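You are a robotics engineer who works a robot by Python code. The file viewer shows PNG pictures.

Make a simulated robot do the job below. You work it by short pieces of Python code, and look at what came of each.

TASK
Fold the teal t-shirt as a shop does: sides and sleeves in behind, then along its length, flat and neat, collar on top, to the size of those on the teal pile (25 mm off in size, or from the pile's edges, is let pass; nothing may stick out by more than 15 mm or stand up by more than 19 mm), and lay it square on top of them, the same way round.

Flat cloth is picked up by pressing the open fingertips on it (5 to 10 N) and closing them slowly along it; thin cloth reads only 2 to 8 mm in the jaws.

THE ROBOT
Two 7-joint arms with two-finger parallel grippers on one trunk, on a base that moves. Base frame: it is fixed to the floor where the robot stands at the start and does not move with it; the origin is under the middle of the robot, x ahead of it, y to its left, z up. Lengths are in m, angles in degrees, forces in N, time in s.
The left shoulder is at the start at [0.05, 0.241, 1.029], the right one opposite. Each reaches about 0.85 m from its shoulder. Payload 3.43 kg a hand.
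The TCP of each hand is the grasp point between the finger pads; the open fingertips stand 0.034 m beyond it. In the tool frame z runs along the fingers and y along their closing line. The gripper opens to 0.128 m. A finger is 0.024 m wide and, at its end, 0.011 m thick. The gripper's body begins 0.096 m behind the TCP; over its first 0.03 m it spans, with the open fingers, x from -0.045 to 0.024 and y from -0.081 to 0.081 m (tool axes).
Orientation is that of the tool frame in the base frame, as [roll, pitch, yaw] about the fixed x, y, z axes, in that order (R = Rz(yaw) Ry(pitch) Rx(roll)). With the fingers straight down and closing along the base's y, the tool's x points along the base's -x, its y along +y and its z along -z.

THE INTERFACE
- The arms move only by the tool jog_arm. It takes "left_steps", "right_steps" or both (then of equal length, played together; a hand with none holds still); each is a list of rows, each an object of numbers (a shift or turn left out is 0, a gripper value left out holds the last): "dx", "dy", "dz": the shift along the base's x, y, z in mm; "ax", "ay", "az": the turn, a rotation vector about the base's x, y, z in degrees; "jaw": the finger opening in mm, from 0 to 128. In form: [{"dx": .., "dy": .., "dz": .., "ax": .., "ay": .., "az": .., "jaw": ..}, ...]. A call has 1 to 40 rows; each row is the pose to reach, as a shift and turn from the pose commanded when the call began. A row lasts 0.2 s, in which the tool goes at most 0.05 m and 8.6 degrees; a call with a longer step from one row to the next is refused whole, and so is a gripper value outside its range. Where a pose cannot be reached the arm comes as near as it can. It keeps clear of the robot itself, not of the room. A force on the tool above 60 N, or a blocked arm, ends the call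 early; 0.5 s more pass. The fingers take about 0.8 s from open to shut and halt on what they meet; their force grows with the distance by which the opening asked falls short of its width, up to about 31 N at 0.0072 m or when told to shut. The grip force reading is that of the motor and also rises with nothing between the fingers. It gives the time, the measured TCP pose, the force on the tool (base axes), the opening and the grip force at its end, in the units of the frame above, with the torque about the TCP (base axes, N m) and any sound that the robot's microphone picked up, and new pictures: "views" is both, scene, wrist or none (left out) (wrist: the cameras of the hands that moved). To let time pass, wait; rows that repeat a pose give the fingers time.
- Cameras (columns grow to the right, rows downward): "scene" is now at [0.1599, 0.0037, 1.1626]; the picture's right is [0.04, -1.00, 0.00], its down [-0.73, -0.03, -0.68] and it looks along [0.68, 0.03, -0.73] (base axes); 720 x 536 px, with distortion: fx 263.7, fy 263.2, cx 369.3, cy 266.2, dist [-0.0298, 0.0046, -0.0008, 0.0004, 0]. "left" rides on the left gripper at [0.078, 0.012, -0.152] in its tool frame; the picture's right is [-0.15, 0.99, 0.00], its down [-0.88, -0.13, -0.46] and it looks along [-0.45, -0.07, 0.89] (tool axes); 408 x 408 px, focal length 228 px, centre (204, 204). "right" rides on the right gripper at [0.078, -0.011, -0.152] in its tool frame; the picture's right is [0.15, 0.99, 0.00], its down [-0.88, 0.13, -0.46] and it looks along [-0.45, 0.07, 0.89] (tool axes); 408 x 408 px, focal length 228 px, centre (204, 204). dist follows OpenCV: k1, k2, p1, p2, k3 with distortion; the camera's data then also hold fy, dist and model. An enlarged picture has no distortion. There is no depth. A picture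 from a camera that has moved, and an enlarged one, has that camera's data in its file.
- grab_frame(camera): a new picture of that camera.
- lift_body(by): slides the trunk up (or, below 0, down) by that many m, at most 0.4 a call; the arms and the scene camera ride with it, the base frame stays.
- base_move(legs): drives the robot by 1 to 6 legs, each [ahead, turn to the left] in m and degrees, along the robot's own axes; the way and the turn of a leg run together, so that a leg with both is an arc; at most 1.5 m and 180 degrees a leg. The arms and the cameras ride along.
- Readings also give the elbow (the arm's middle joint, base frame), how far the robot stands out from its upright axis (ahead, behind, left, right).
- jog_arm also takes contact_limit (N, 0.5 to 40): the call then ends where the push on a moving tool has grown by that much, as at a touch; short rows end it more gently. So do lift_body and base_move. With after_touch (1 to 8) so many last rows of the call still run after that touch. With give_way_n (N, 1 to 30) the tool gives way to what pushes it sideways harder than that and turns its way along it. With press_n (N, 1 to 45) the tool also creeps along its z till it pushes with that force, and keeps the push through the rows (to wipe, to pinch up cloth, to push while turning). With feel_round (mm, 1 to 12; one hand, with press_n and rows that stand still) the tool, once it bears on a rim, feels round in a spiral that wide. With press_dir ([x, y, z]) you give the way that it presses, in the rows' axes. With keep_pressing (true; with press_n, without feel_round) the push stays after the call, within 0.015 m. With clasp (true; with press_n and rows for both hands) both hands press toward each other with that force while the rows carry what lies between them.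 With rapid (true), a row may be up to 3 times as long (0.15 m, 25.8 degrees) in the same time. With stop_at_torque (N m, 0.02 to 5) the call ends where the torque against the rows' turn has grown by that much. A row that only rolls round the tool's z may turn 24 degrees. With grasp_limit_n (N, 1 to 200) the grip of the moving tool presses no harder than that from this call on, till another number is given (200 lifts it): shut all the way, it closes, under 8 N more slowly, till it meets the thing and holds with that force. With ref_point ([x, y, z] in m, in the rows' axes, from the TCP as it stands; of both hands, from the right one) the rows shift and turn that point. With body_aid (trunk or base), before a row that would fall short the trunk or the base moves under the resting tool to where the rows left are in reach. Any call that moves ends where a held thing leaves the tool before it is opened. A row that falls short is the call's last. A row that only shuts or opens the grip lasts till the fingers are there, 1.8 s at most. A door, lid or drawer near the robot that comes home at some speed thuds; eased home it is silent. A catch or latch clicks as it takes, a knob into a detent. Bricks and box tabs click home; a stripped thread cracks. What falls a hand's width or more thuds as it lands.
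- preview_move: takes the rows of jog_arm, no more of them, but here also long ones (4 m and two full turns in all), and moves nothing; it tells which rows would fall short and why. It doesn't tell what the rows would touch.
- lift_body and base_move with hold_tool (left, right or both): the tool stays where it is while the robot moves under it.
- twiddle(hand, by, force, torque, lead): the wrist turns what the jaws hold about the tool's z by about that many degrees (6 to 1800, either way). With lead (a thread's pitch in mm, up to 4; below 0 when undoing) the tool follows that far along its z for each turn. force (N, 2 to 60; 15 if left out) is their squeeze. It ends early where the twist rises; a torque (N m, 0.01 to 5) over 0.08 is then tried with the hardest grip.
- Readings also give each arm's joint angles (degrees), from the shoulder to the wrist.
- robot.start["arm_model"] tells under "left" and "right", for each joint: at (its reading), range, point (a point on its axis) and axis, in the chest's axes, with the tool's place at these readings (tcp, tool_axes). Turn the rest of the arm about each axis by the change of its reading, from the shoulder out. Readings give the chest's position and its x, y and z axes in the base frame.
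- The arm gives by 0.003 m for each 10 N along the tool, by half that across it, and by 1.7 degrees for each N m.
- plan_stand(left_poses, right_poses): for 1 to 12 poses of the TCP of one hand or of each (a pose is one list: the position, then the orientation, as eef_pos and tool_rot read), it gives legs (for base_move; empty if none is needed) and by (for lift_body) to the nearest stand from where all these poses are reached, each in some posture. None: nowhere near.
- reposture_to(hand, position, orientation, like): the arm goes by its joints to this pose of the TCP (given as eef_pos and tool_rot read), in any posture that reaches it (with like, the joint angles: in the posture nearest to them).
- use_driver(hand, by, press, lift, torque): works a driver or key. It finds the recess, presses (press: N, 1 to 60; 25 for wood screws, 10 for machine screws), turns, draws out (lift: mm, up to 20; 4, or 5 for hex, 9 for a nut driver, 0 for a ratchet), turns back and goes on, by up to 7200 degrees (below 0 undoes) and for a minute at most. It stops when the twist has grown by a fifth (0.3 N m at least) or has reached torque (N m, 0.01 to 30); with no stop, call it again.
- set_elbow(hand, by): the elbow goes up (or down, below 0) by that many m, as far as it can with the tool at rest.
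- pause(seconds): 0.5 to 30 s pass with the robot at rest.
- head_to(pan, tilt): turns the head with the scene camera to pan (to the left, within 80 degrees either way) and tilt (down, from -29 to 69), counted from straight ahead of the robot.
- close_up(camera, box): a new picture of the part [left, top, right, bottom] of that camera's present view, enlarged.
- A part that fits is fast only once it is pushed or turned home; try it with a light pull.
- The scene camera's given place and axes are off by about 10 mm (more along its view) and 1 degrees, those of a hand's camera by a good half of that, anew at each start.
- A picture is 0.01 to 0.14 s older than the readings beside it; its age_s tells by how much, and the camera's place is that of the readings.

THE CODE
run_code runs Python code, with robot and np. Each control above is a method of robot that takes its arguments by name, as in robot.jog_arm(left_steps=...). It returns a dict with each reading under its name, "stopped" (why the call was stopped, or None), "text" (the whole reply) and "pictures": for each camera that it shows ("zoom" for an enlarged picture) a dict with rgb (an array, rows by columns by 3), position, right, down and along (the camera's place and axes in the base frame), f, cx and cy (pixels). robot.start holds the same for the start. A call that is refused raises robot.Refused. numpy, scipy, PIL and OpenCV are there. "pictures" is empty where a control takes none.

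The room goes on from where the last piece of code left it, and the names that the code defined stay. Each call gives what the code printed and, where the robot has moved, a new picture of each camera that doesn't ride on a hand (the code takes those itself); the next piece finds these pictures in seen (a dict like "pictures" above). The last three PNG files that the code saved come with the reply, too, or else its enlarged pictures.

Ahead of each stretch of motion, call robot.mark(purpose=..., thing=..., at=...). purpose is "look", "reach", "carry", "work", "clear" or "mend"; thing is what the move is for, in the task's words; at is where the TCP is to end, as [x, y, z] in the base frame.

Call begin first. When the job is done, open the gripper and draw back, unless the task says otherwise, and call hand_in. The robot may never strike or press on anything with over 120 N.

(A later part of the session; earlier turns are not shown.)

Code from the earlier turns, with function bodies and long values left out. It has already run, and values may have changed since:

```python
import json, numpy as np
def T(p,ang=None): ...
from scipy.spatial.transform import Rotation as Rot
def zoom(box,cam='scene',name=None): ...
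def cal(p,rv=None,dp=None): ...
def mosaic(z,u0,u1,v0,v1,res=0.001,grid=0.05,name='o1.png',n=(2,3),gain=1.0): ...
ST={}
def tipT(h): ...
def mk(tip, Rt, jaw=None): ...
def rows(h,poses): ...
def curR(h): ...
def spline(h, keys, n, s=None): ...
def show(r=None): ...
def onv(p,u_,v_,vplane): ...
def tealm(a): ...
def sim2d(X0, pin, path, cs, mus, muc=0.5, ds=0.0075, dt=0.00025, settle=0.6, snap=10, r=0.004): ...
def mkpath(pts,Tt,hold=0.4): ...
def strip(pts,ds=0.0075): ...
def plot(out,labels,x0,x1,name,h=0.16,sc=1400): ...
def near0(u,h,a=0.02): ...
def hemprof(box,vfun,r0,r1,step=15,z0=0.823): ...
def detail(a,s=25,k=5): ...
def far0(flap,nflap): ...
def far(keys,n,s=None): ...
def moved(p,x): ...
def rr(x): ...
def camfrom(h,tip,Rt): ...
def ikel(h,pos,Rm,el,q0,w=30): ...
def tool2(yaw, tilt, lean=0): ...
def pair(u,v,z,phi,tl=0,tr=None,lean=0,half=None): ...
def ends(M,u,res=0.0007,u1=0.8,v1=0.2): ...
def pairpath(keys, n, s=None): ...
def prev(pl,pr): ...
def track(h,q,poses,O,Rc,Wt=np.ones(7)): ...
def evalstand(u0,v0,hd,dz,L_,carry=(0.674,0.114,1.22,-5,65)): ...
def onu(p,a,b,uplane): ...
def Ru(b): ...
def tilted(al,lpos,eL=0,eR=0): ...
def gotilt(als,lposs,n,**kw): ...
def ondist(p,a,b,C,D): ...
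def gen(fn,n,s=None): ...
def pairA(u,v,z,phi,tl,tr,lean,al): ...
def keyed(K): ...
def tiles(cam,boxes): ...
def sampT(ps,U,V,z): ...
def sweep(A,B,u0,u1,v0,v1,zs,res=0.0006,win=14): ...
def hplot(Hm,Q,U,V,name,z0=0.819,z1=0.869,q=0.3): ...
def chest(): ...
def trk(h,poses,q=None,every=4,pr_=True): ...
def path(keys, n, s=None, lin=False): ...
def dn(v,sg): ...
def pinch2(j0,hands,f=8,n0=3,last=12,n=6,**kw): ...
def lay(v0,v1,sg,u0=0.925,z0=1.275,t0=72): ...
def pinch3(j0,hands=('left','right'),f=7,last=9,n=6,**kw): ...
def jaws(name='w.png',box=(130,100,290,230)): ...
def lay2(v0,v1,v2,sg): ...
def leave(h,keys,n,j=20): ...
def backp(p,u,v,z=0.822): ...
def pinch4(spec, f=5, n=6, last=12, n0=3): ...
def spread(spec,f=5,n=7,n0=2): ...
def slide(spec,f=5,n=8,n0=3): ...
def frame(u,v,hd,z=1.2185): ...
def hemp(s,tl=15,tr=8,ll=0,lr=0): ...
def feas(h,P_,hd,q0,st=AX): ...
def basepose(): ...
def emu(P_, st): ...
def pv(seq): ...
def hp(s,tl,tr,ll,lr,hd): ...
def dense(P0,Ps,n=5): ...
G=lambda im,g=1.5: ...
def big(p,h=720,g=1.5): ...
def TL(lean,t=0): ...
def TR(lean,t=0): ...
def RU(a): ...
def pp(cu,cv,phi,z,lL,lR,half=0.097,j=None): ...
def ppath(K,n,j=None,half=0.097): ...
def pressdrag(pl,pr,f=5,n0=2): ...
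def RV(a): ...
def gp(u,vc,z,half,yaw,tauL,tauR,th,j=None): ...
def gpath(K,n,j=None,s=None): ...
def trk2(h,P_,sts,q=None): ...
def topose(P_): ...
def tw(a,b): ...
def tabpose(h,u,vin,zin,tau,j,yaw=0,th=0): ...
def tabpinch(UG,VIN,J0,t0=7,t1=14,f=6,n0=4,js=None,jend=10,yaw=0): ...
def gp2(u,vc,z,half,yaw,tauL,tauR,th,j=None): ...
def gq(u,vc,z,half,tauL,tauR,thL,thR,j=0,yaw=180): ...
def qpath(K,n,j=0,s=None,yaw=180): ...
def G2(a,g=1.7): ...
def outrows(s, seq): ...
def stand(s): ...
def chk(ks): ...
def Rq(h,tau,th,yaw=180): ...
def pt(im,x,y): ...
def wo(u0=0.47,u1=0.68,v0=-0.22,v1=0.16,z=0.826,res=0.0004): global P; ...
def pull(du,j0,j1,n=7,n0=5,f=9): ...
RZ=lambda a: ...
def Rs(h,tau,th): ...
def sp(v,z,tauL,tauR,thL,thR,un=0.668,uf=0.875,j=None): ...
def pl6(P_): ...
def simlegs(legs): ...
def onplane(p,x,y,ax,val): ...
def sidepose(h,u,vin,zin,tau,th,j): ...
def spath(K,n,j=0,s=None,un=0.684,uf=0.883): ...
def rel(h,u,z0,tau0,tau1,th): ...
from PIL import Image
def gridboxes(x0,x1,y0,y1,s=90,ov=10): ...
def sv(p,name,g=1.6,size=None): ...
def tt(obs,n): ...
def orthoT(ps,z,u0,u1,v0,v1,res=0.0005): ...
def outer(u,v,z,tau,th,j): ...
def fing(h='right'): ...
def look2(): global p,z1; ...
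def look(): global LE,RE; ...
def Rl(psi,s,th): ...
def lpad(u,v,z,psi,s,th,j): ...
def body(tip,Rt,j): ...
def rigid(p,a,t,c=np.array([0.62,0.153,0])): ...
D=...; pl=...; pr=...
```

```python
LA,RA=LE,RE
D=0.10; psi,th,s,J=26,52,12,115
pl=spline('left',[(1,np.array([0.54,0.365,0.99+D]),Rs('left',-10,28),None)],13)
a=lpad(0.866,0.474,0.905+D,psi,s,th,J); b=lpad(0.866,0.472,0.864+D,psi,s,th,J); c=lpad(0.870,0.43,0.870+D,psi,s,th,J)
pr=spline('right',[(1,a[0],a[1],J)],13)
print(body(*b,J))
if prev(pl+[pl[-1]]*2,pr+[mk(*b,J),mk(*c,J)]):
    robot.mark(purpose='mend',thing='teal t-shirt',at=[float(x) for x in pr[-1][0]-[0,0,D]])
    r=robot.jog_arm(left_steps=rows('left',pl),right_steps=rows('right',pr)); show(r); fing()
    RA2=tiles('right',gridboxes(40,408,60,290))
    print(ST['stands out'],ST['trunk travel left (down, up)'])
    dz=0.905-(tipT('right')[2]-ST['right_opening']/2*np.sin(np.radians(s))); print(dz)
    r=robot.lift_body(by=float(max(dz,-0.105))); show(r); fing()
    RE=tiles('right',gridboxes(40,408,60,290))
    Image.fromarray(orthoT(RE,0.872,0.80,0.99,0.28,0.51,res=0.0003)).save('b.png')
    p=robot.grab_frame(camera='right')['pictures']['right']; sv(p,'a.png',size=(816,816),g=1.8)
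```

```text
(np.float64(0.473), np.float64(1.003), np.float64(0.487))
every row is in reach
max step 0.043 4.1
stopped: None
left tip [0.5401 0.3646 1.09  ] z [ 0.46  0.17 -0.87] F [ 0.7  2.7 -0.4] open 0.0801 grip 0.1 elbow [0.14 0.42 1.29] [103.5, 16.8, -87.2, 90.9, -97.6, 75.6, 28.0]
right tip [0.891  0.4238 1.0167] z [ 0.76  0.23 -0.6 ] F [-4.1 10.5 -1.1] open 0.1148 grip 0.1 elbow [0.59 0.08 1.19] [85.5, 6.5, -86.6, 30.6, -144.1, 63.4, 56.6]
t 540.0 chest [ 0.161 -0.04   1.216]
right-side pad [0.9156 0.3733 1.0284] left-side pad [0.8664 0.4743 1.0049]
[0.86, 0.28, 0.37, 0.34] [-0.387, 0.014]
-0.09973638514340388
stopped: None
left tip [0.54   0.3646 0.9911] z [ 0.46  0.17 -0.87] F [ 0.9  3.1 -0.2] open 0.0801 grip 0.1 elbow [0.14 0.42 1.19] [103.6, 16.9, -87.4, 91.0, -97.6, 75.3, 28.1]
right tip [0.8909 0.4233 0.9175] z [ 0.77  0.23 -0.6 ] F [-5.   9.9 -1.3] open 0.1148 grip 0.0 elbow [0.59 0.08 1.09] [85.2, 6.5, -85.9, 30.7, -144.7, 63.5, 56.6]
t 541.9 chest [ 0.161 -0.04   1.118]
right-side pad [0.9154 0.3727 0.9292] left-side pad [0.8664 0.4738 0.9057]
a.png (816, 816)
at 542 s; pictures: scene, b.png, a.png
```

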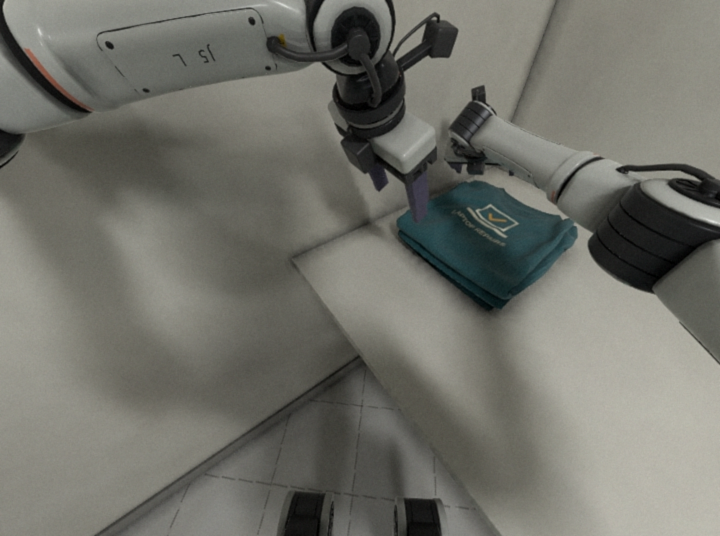

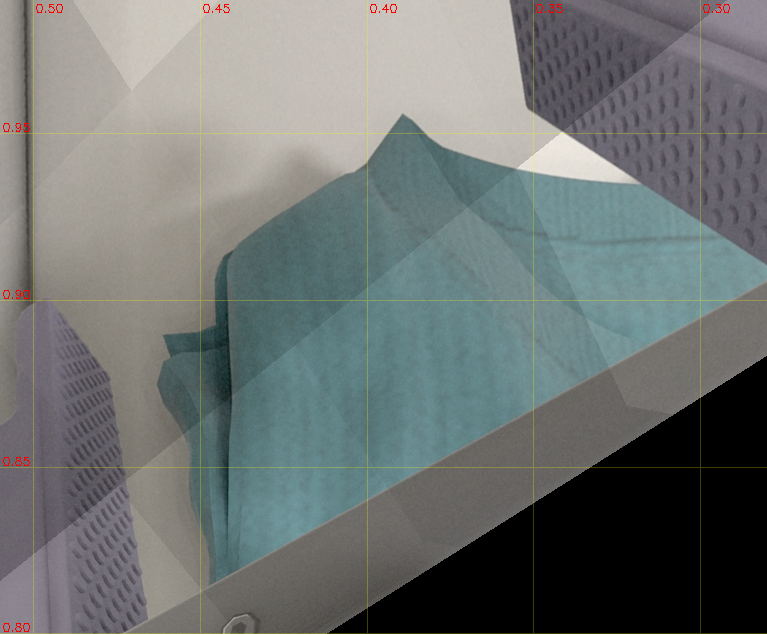

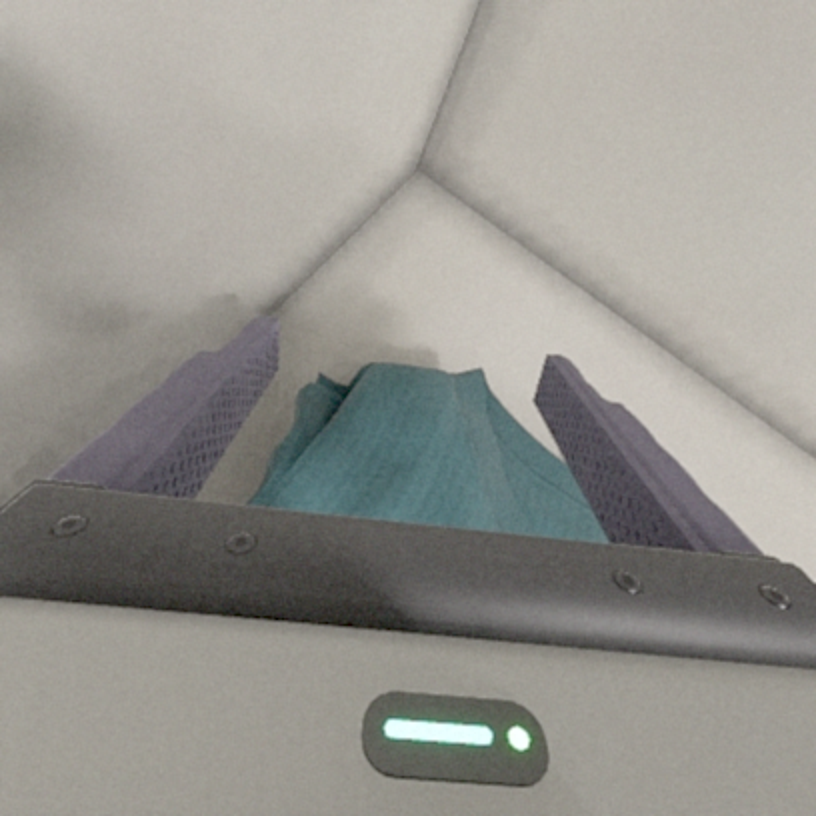

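```python
K=[(0.42,lpad(0.877,0.474,0.868,psi,s,th,J)),(0.62,lpad(0.877,0.464,0.866,psi,s,th,J)),(0.82,lpad(0.878,0.451,0.870,psi,s,th,J)),(1,lpad(0.879,0.439,0.872,psi,s,th,J))]
pr=spline('right',[(t,k[0],k[1],None) for t,k in K],13)
t=robot.preview_move(right_steps=rows('right',pr))['text']; print(t)
def look3():
    global RE,LE
    RE=tiles('right',gridboxes(40,408,60,290)); LE=tiles('left',gridboxes(110,390,0,240))
    Image.fromarray(orthoT(RE,0.872,0.80,0.99,0.28,0.51,res=0.0003)).save('b.png')
    Image.fromarray(orthoT(LE,0.875,0.58,0.96,0.11,0.50)).save('a.png')
    z=cal(zoom([385,165,585,315])); sv(z,'c.png',g=1.8,size=(1080,810))
if t.startswith('every'):
    robot.mark(purpose='mend',thing='teal t-shirt',at=[float(x) for x in pr[-1][0]])
    r=robot.jog_arm(right_steps=rows('right',pr)); show(r); fing(); look3()
```

```text
every row is in reach
stopped: None
left tip [0.54   0.3646 0.99  ] z [ 0.46  0.17 -0.87] F [ 1.3  2.9 -0.2] open 0.0801 grip 0.0 elbow [0.14 0.42 1.19] [103.5, 16.9, -87.5, 91.0, -97.6, 75.3, 28.1]
right tip [0.9045 0.3887 0.8832] z [ 0.76  0.23 -0.61] F [-4.6 11.  -1.2] open 0.1148 grip 0.5 elbow [0.62 0.04 1.08] [82.0, 15.9, -87.5, 43.8, -146.6, 64.8, 61.6]
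t 545.0 chest [ 0.162 -0.04   1.118]
right-side pad [0.9291 0.3383 0.8951] left-side pad [0.8799 0.4392 0.8713]
c.png (1080, 810)
at 545 s; pictures: scene, b.png, a.png, c.png
```

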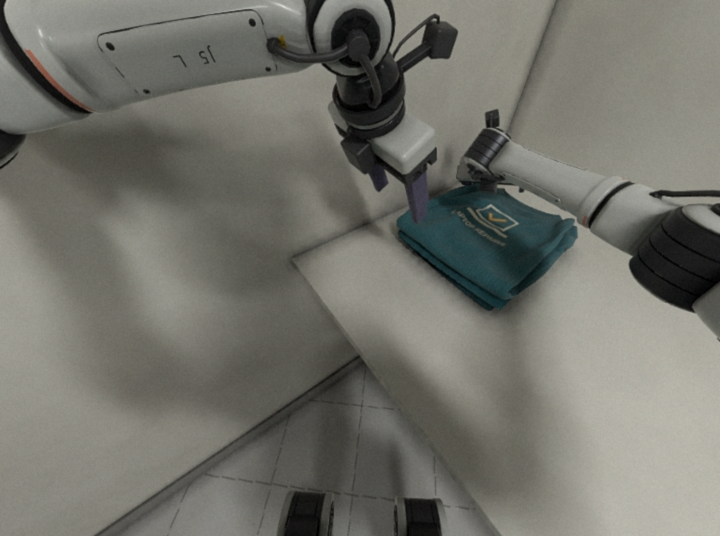

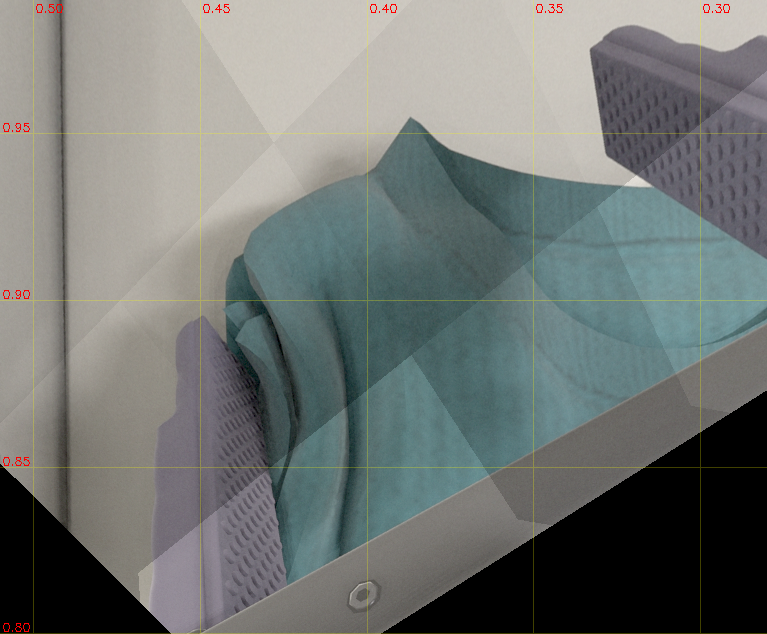

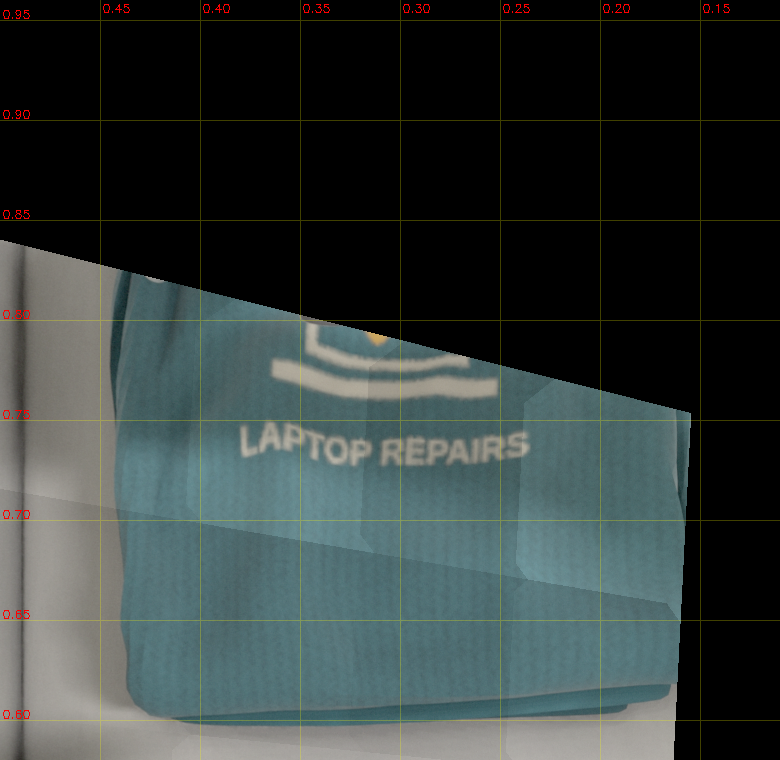

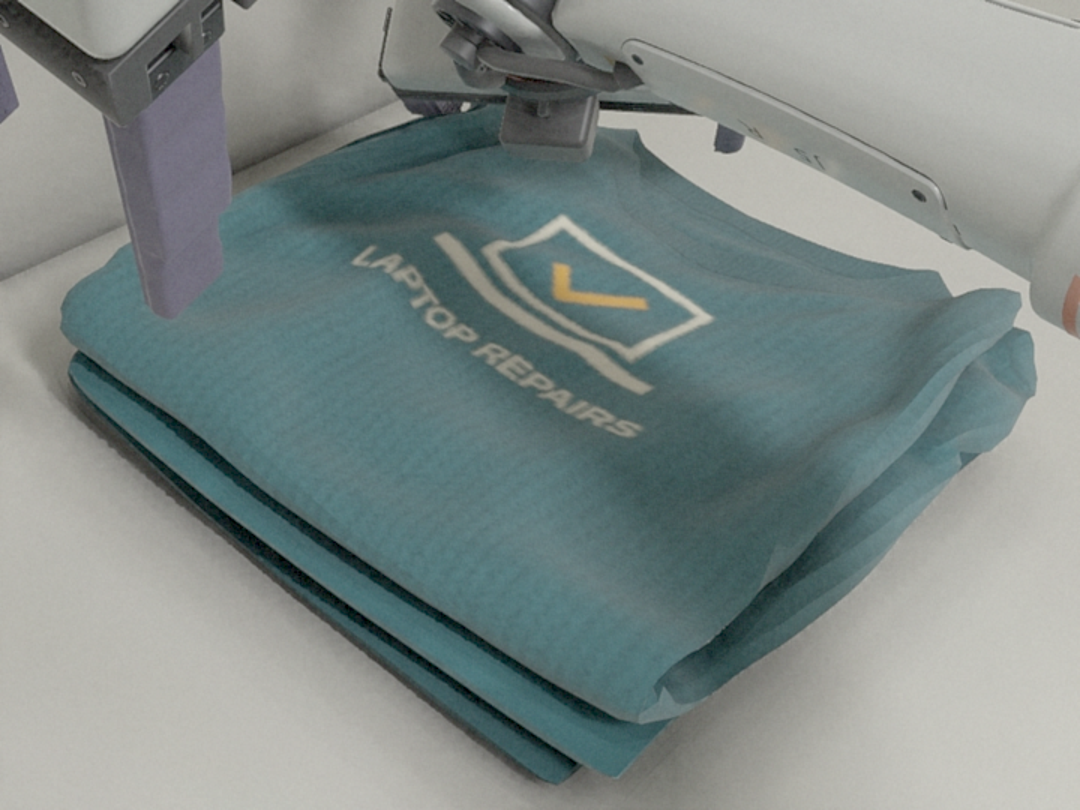

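```python
K=[(0.45,lpad(0.877,0.466,0.876,psi,s,th,J)),(1,lpad(0.866,0.470,0.925,psi,s,th,J))]
pr=spline('right',[(t,k[0],k[1],None) for t,k in K],8)
robot.mark(purpose='mend',thing='teal t-shirt',at=[float(x) for x in pr[-1][0]])
r=robot.jog_arm(right_steps=rows('right',pr)); show(r); fing(); look3()
```

```text
stopped: None
left tip [0.5399 0.3646 0.9901] z [ 0.46  0.17 -0.87] F [ 1.2  2.6 -0.5] open 0.0801 grip 0.1 elbow [0.14 0.42 1.19] [103.5, 16.9, -87.5, 91.0, -97.7, 75.3, 28.1]
right tip [0.8897 0.4194 0.9376] z [ 0.77  0.23 -0.6 ] F [-4.6 11.9 -1.7] open 0.1148 grip 0.0 elbow [0.6  0.07 1.1 ] [87.0, 8.5, -86.1, 34.8, -144.2, 66.5, 56.4]
t 546.9 chest [ 0.161 -0.04   1.118]
right-side pad [0.9142 0.3689 0.9497] left-side pad [0.8652 0.4699 0.9255]
c.png (1080, 810)
at 547 s; pictures: scene, b.png, a.png, c.png
```

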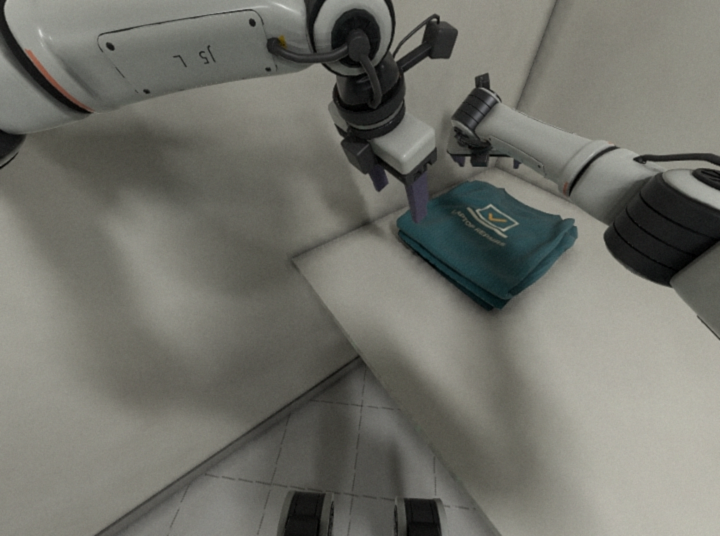

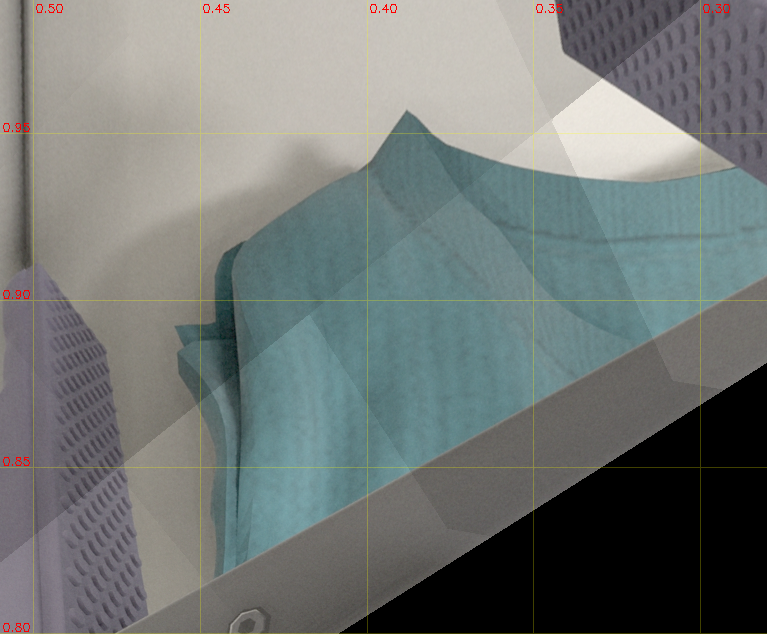

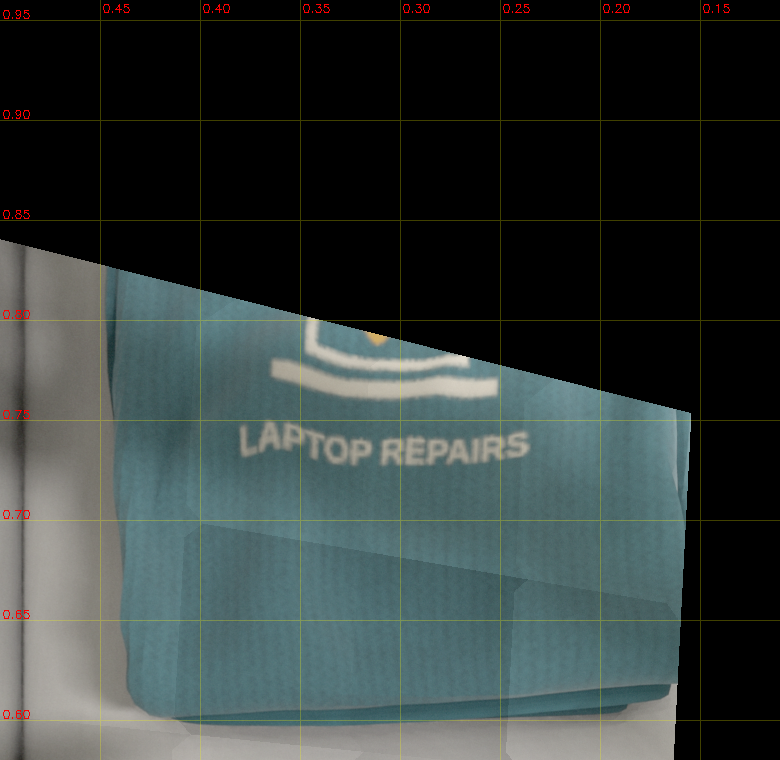

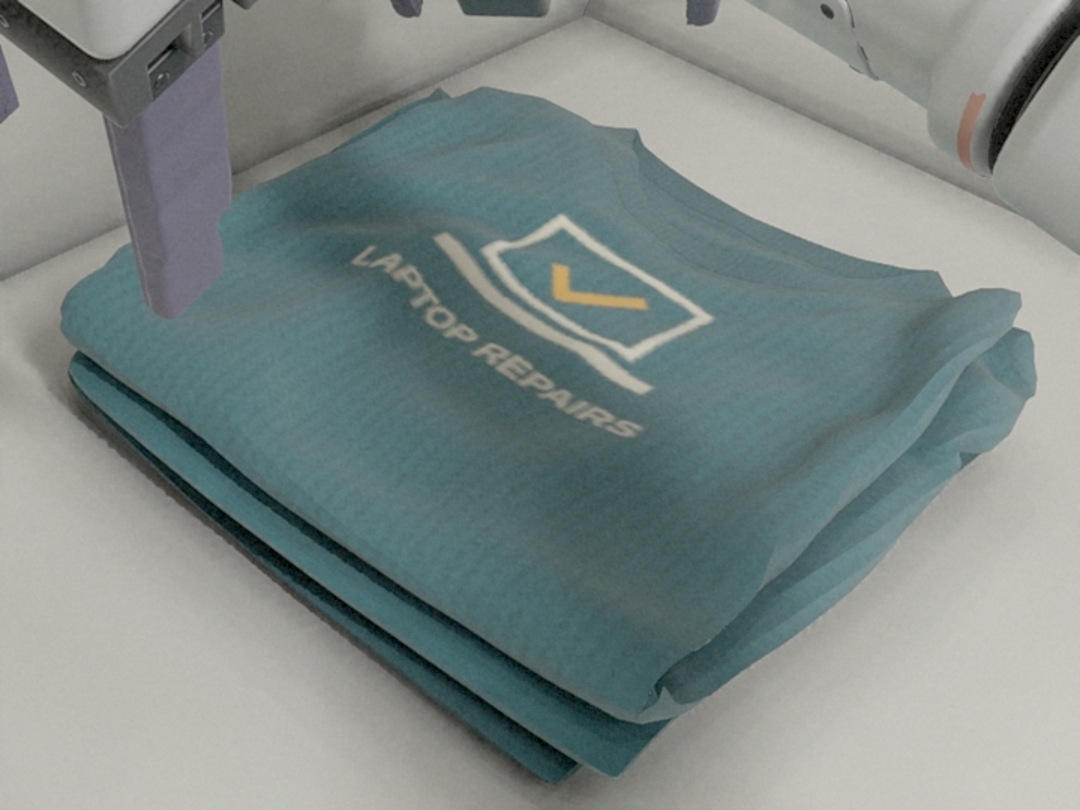

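```python
K=[(0.45,lpad(0.892,0.472,0.868,psi,s,th,J)),(0.62,lpad(0.893,0.461,0.865,psi,s,th,J)),(0.8,lpad(0.893,0.449,0.869,psi,s,th,J)),(1,lpad(0.891,0.433,0.871,psi,s,th,J))]
pr=spline('right',[(t,k[0],k[1],None) for t,k in K],14)
t=robot.preview_move(right_steps=rows('right',pr))['text']; print(t)
if t.startswith('every'):
    robot.mark(purpose='mend',thing='teal t-shirt',at=[float(x) for x in pr[-1][0]])
    r=robot.jog_arm(right_steps=rows('right',pr)); show(r); fing(); look3()
```

```text
right hand would fall short: row 6 (row 6: the arm is stretched; short by 0.005 m and 0.0 degrees; another posture of the arm reaches the last pose; with body_aid the robot looks for a place from which the rows are in reach)
at 547 s; pictures: scene
```

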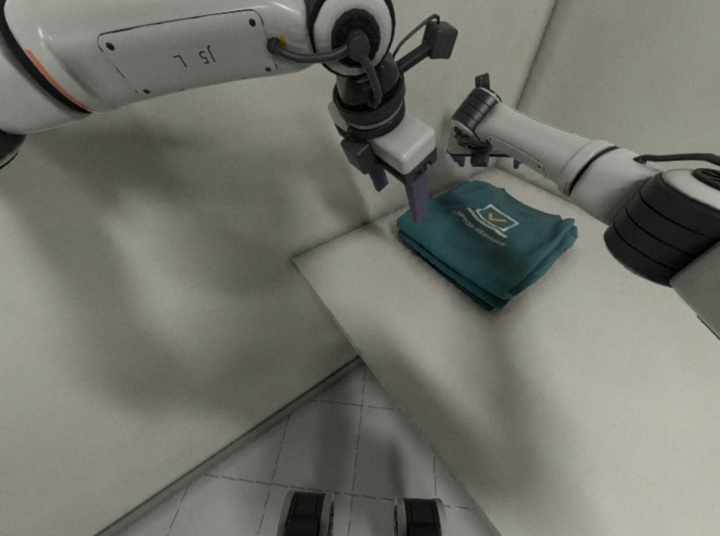

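```python
p2=32
K=[(0.45,lpad(0.892,0.471,0.868,p2,s,th,J)),(0.62,lpad(0.893,0.461,0.865,p2,s,th,J)),(0.8,lpad(0.893,0.450,0.869,p2,s,th,J)),(1,lpad(0.891,0.434,0.871,p2,s,th,J))]
pr=spline('right',[(t,k[0],k[1],None) for t,k in K],14)
t=robot.preview_move(right_steps=rows('right',pr))['text']; print(t)
if t.startswith('every'):
    robot.mark(purpose='mend',thing='teal t-shirt',at=[float(x) for x in pr[-1][0]])
    r=robot.jog_arm(right_steps=rows('right',pr)); show(r); fing(); look3()
```

```text
every row is in reach
stopped: None
left tip [0.54   0.3645 0.9901] z [ 0.46  0.17 -0.87] F [ 0.6  1.8 -1.2] open 0.0801 grip 0.1 elbow [0.14 0.42 1.19] [103.5, 16.9, -87.5, 91.0, -97.6, 75.3, 28.1]
right tip [0.9212 0.3865 0.8826] z [ 0.74  0.31 -0.6 ] F [-2.6 11.2 -0.1] open 0.1148 grip 0.3 elbow [0.64 0.02 1.08] [81.5, 20.8, -86.8, 47.0, -145.2, 58.8, 56.2]
t 549.9 chest [ 0.162 -0.04   1.118]
right-side pad [0.9508 0.3388 0.8944] left-side pad [0.8915 0.4342 0.8708]
c.png (1080, 810)
at 550 s; pictures: scene, b.png, a.png, c.png
```

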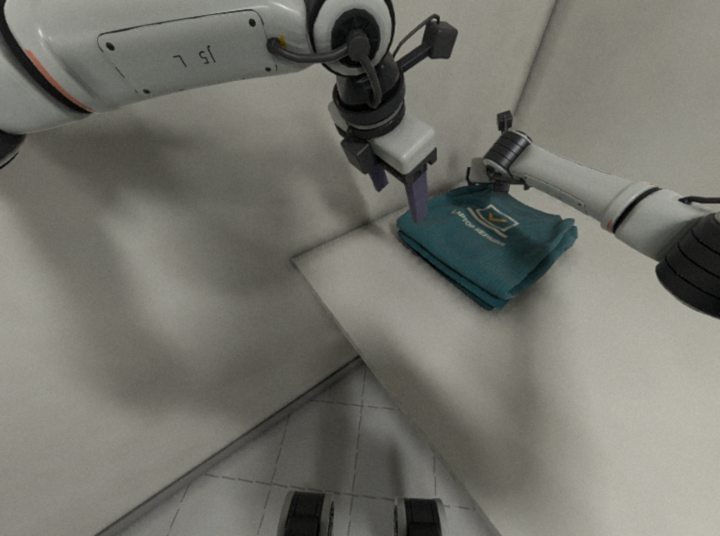

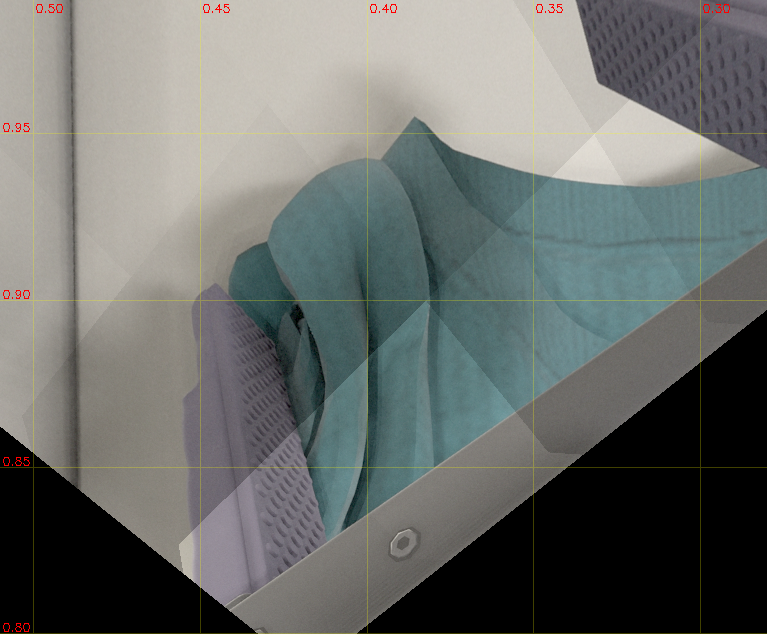

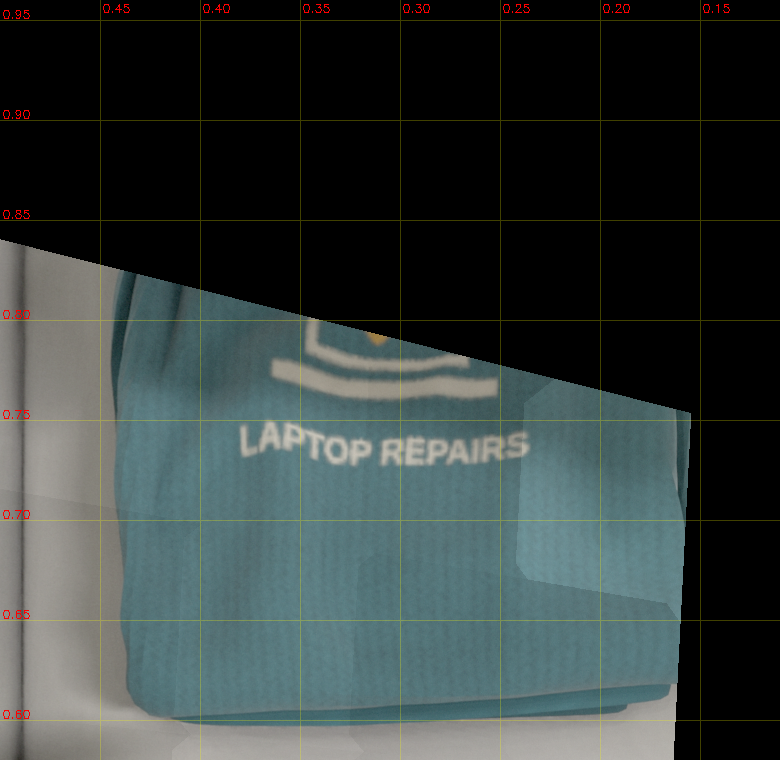

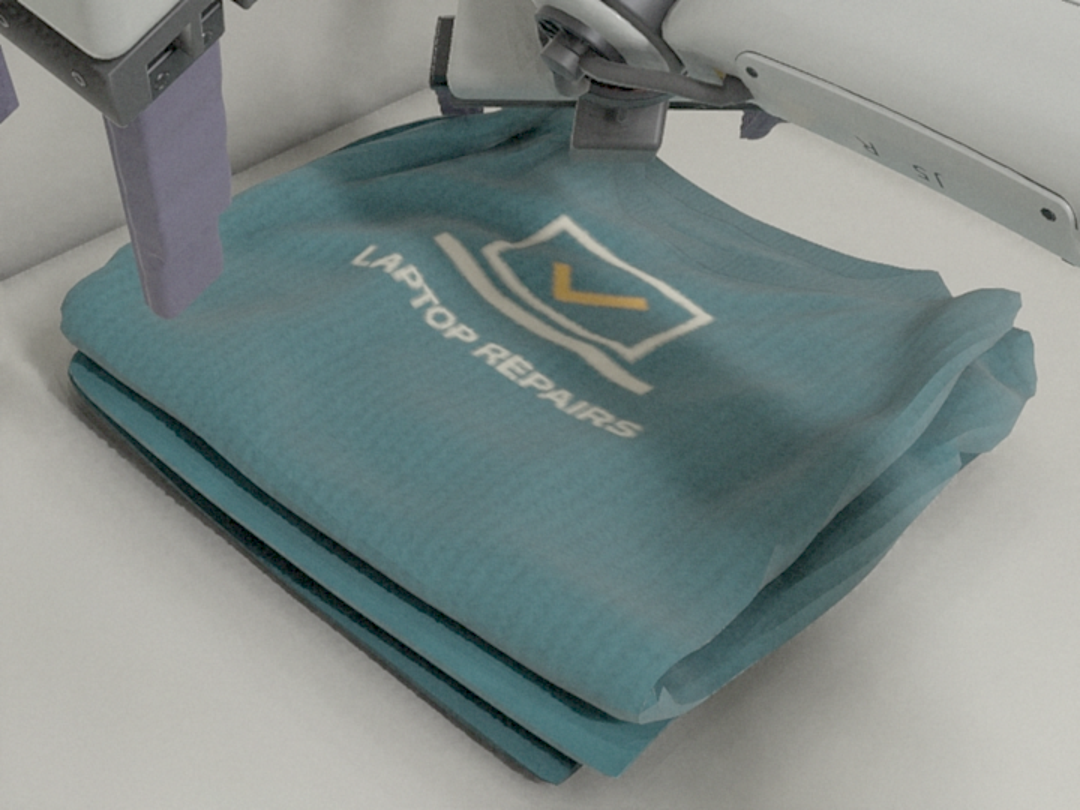

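```python
K=[(0.5,lpad(0.888,0.464,0.878,p2,s,th,J)),(1,lpad(0.866,0.466,0.925,p2,s,th,J))]
pr=spline('right',[(t,k[0],k[1],None) for t,k in K],8)
robot.mark(purpose='mend',thing='teal t-shirt',at=[float(x) for x in pr[-1][0]])
r=robot.jog_arm(right_steps=rows('right',pr)); show(r); fing(); look3()
```

```text
stopped: None
left tip [0.54   0.3646 0.99  ] z [ 0.46  0.17 -0.87] F [ 0.3  1.6 -0.6] open 0.0801 grip 0.0 elbow [0.14 0.42 1.19] [103.5, 16.9, -87.5, 91.0, -97.6, 75.3, 28.1]
right tip [0.8955 0.418  0.9371] z [ 0.74  0.31 -0.6 ] F [-3.3 12.1 -1.2] open 0.1148 grip 0.0 elbow [0.62 0.04 1.1 ] [86.6, 14.9, -85.3, 42.9, -142.6, 63.7, 52.7]
t 551.9 chest [ 0.161 -0.04   1.118]
right-side pad [0.9252 0.3703 0.9489] left-side pad [0.8658 0.4657 0.9252]
c.png (1080, 810)
at 552 s; pictures: scene, b.png, a.png, c.png
```

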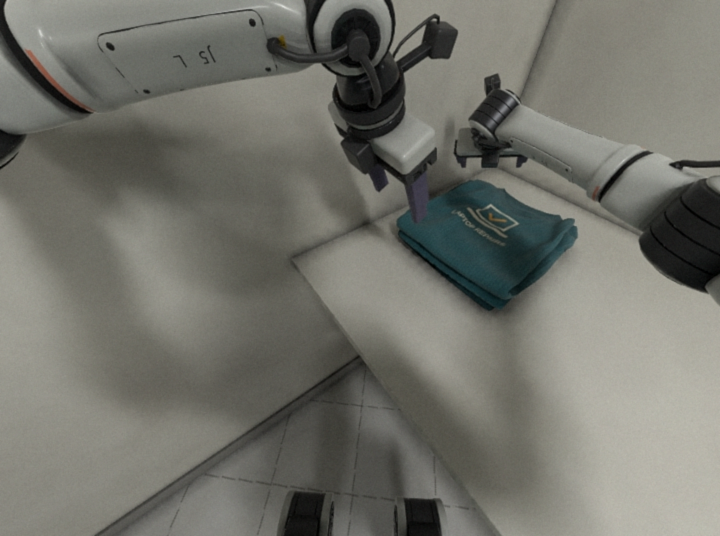

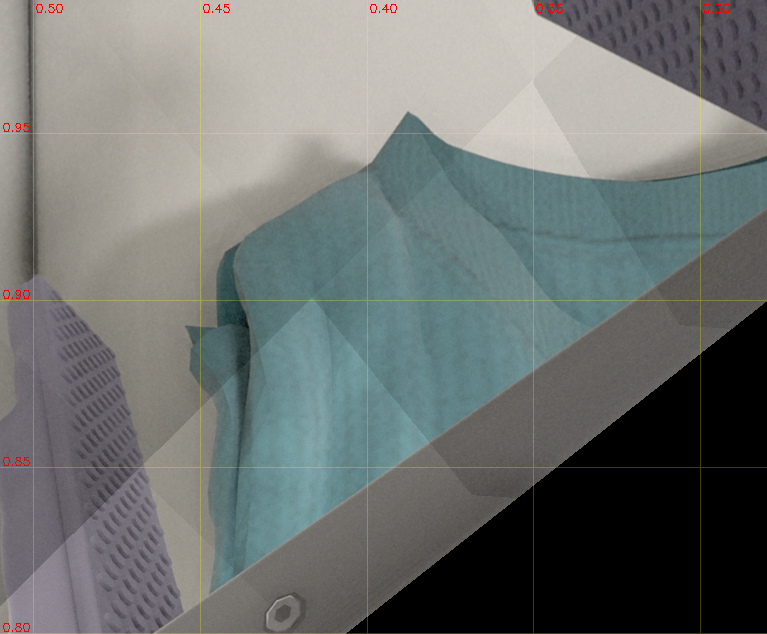

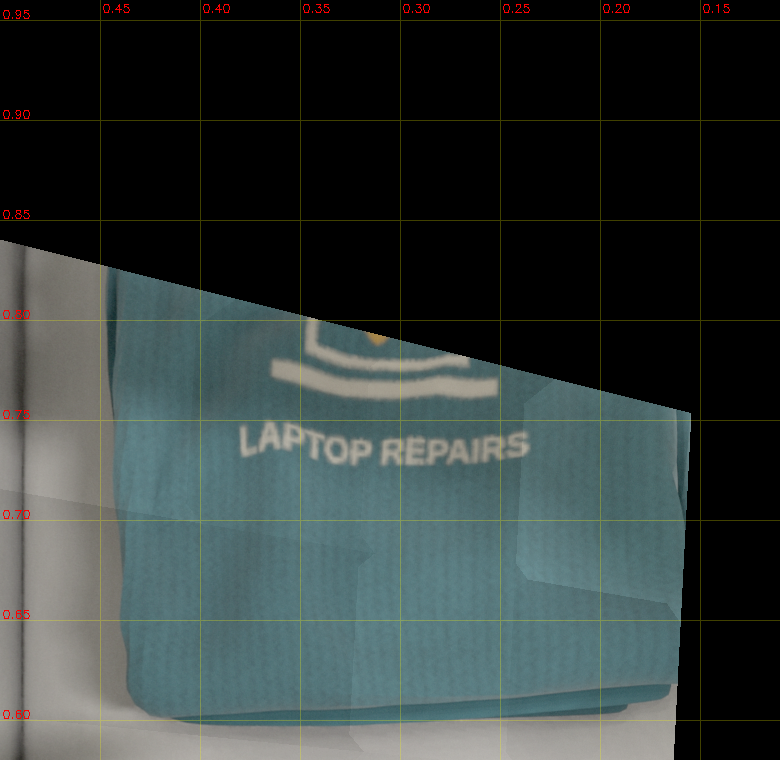

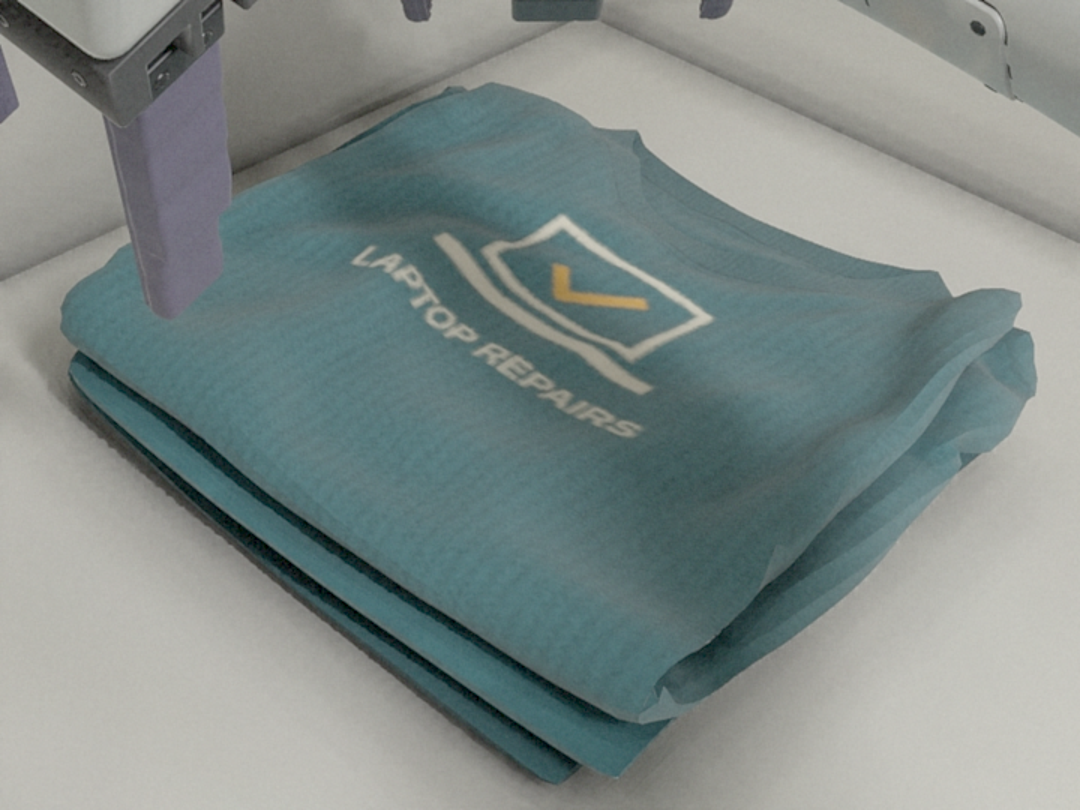

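```python
RA=RE
pr=spline('right',[(1,np.array([0.80,0.285,0.985]),Rs('right',-8,28),100)],10)
t=robot.preview_move(right_steps=rows('right',pr))['text']; print(t, max(np.degrees(Rot.from_matrix(a[1]@b[1].T).magnitude()) for a,b in zip(pr[1:],pr)))
if t.startswith('every'):
    robot.mark(purpose='mend',thing='teal t-shirt',at=[float(x) for x in pr[-1][0]])
    r=robot.jog_arm(right_steps=rows('right',pr)); show(r)
    RB=tiles('right',gridboxes(20,408,40,290))
    Image.fromarray(orthoT(RB,0.872,0.70,0.99,0.11,0.49,res=0.0005)).save('b.png')
    zs=np.arange(0.845,0.915,0.001)
    H2,Q2,U,V=sweep(RA,RB,0.78,0.99,0.26,0.48,zs,res=0.0004,win=12); hplot(H2,Q2,U,V,'h2.png',z0=0.85,z1=0.91)
    _=mosaic(0.872,0.56,1.02,0.08,0.52,res=0.0005,gain=1.7,name='o4.png')
```

```text
every row is in reach 5.184902510844681
stopped: None
left tip [0.54   0.3647 0.99  ] z [ 0.46  0.17 -0.87] F [-0.1  1.5 -1. ] open 0.0801 grip 0.0 elbow [0.14 0.42 1.19] [103.5, 16.9, -87.5, 91.0, -97.7, 75.3, 28.1]
right tip [0.8006 0.2845 0.9849] z [ 0.47  0.14 -0.87] F [-5.   8.6 -0.4] open 0.1004 grip 0.1 elbow [ 0.67 -0.04  1.12] [89.8, 32.4, -70.0, 75.2, -124.2, 100.3, 83.1]
t 554.5 chest [ 0.162 -0.04   1.118]
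at 555 s; pictures: scene, b.png, h2.png, o4.png
```

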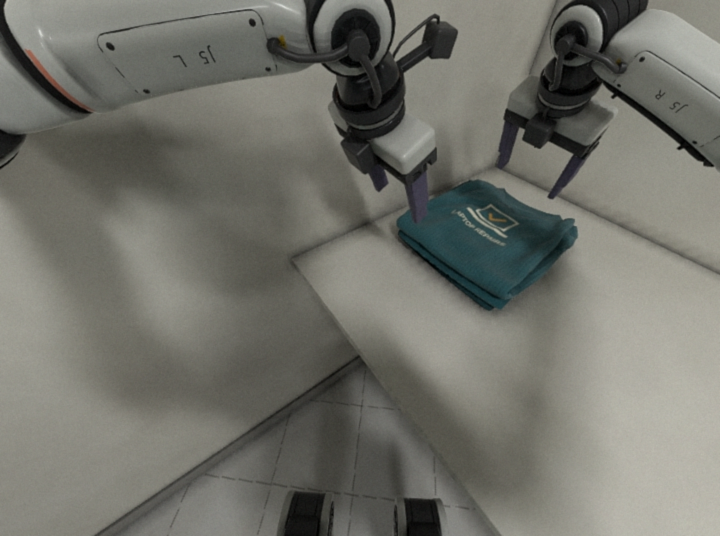

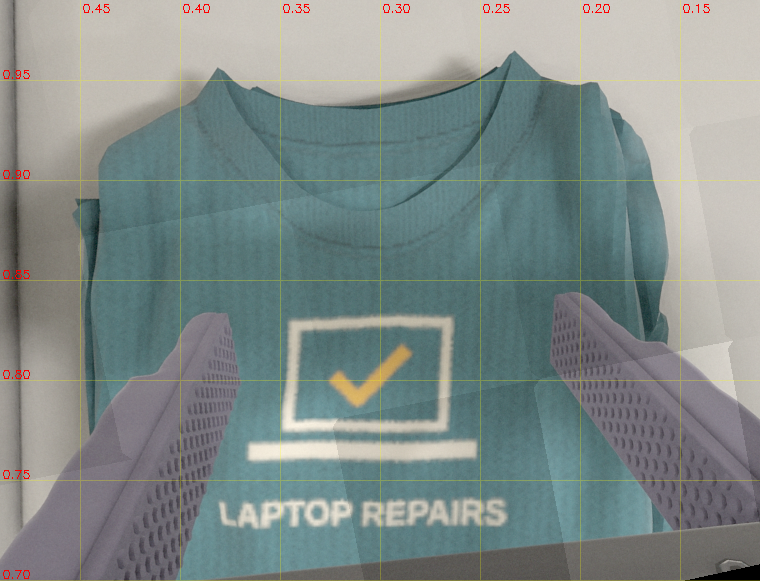

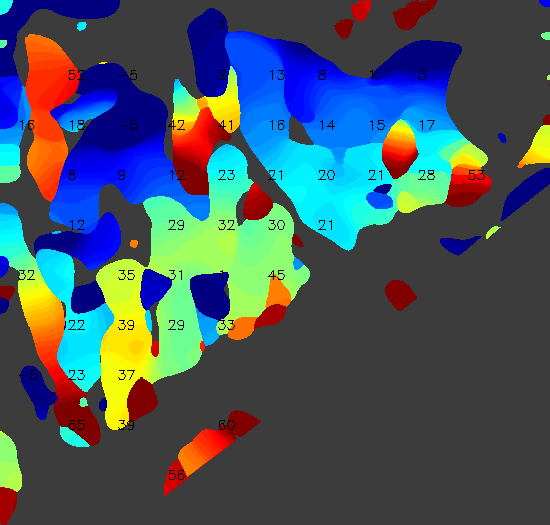

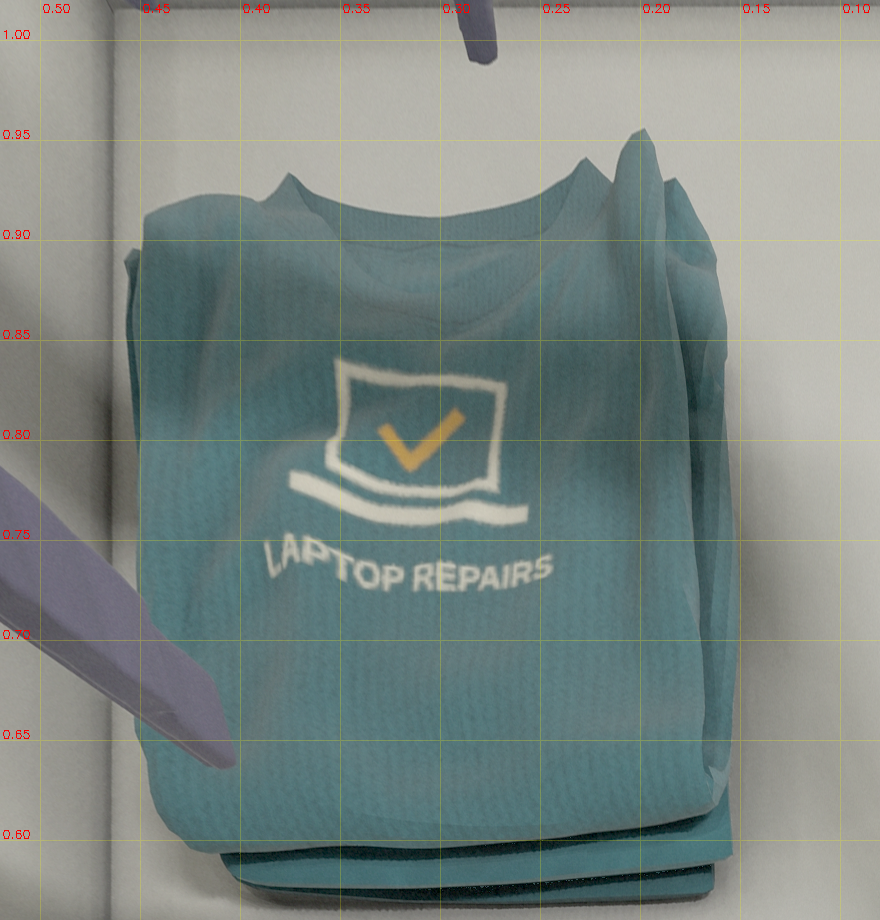

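```python
pr=spline('right',[(1,np.array([0.80,0.215,0.975]),Rs('right',-8,27),None)],5)
robot.mark(purpose='mend',thing='teal t-shirt',at=[float(x) for x in pr[-1][0]])
r=robot.jog_arm(right_steps=rows('right',pr)); show(r)
RC=tiles('right',gridboxes(0,360,40,290))
H2,Q2,U,V=sweep(RB,RC,0.68,0.99,0.12,0.48,zs,res=0.0004,win=14); hplot(H2,Q2,U,V,'h2.png',z0=0.85,z1=0.91)
Image.fromarray(orthoT(RC,0.872,0.68,0.99,0.11,0.49,res=0.0005)).save('b.png')
```

```text
stopped: None
left tip [0.54   0.3645 0.9901] z [ 0.46  0.17 -0.87] F [-0.1  1.  -0.6] open 0.0801 grip 0.1 elbow [0.14 0.42 1.19] [103.5, 16.9, -87.5, 91.0, -97.6, 75.3, 28.1]
right tip [0.7994 0.2153 0.9753] z [ 0.45  0.14 -0.88] F [-4.6 10.2 -1.9] open 0.1004 grip 0.0 elbow [ 0.69 -0.11  1.11] [86.3, 45.4, -67.1, 91.2, -120.3, 102.3, 85.5]
t 555.9 chest [ 0.161 -0.04   1.118]
at 556 s; pictures: scene, h2.png, b.png
```

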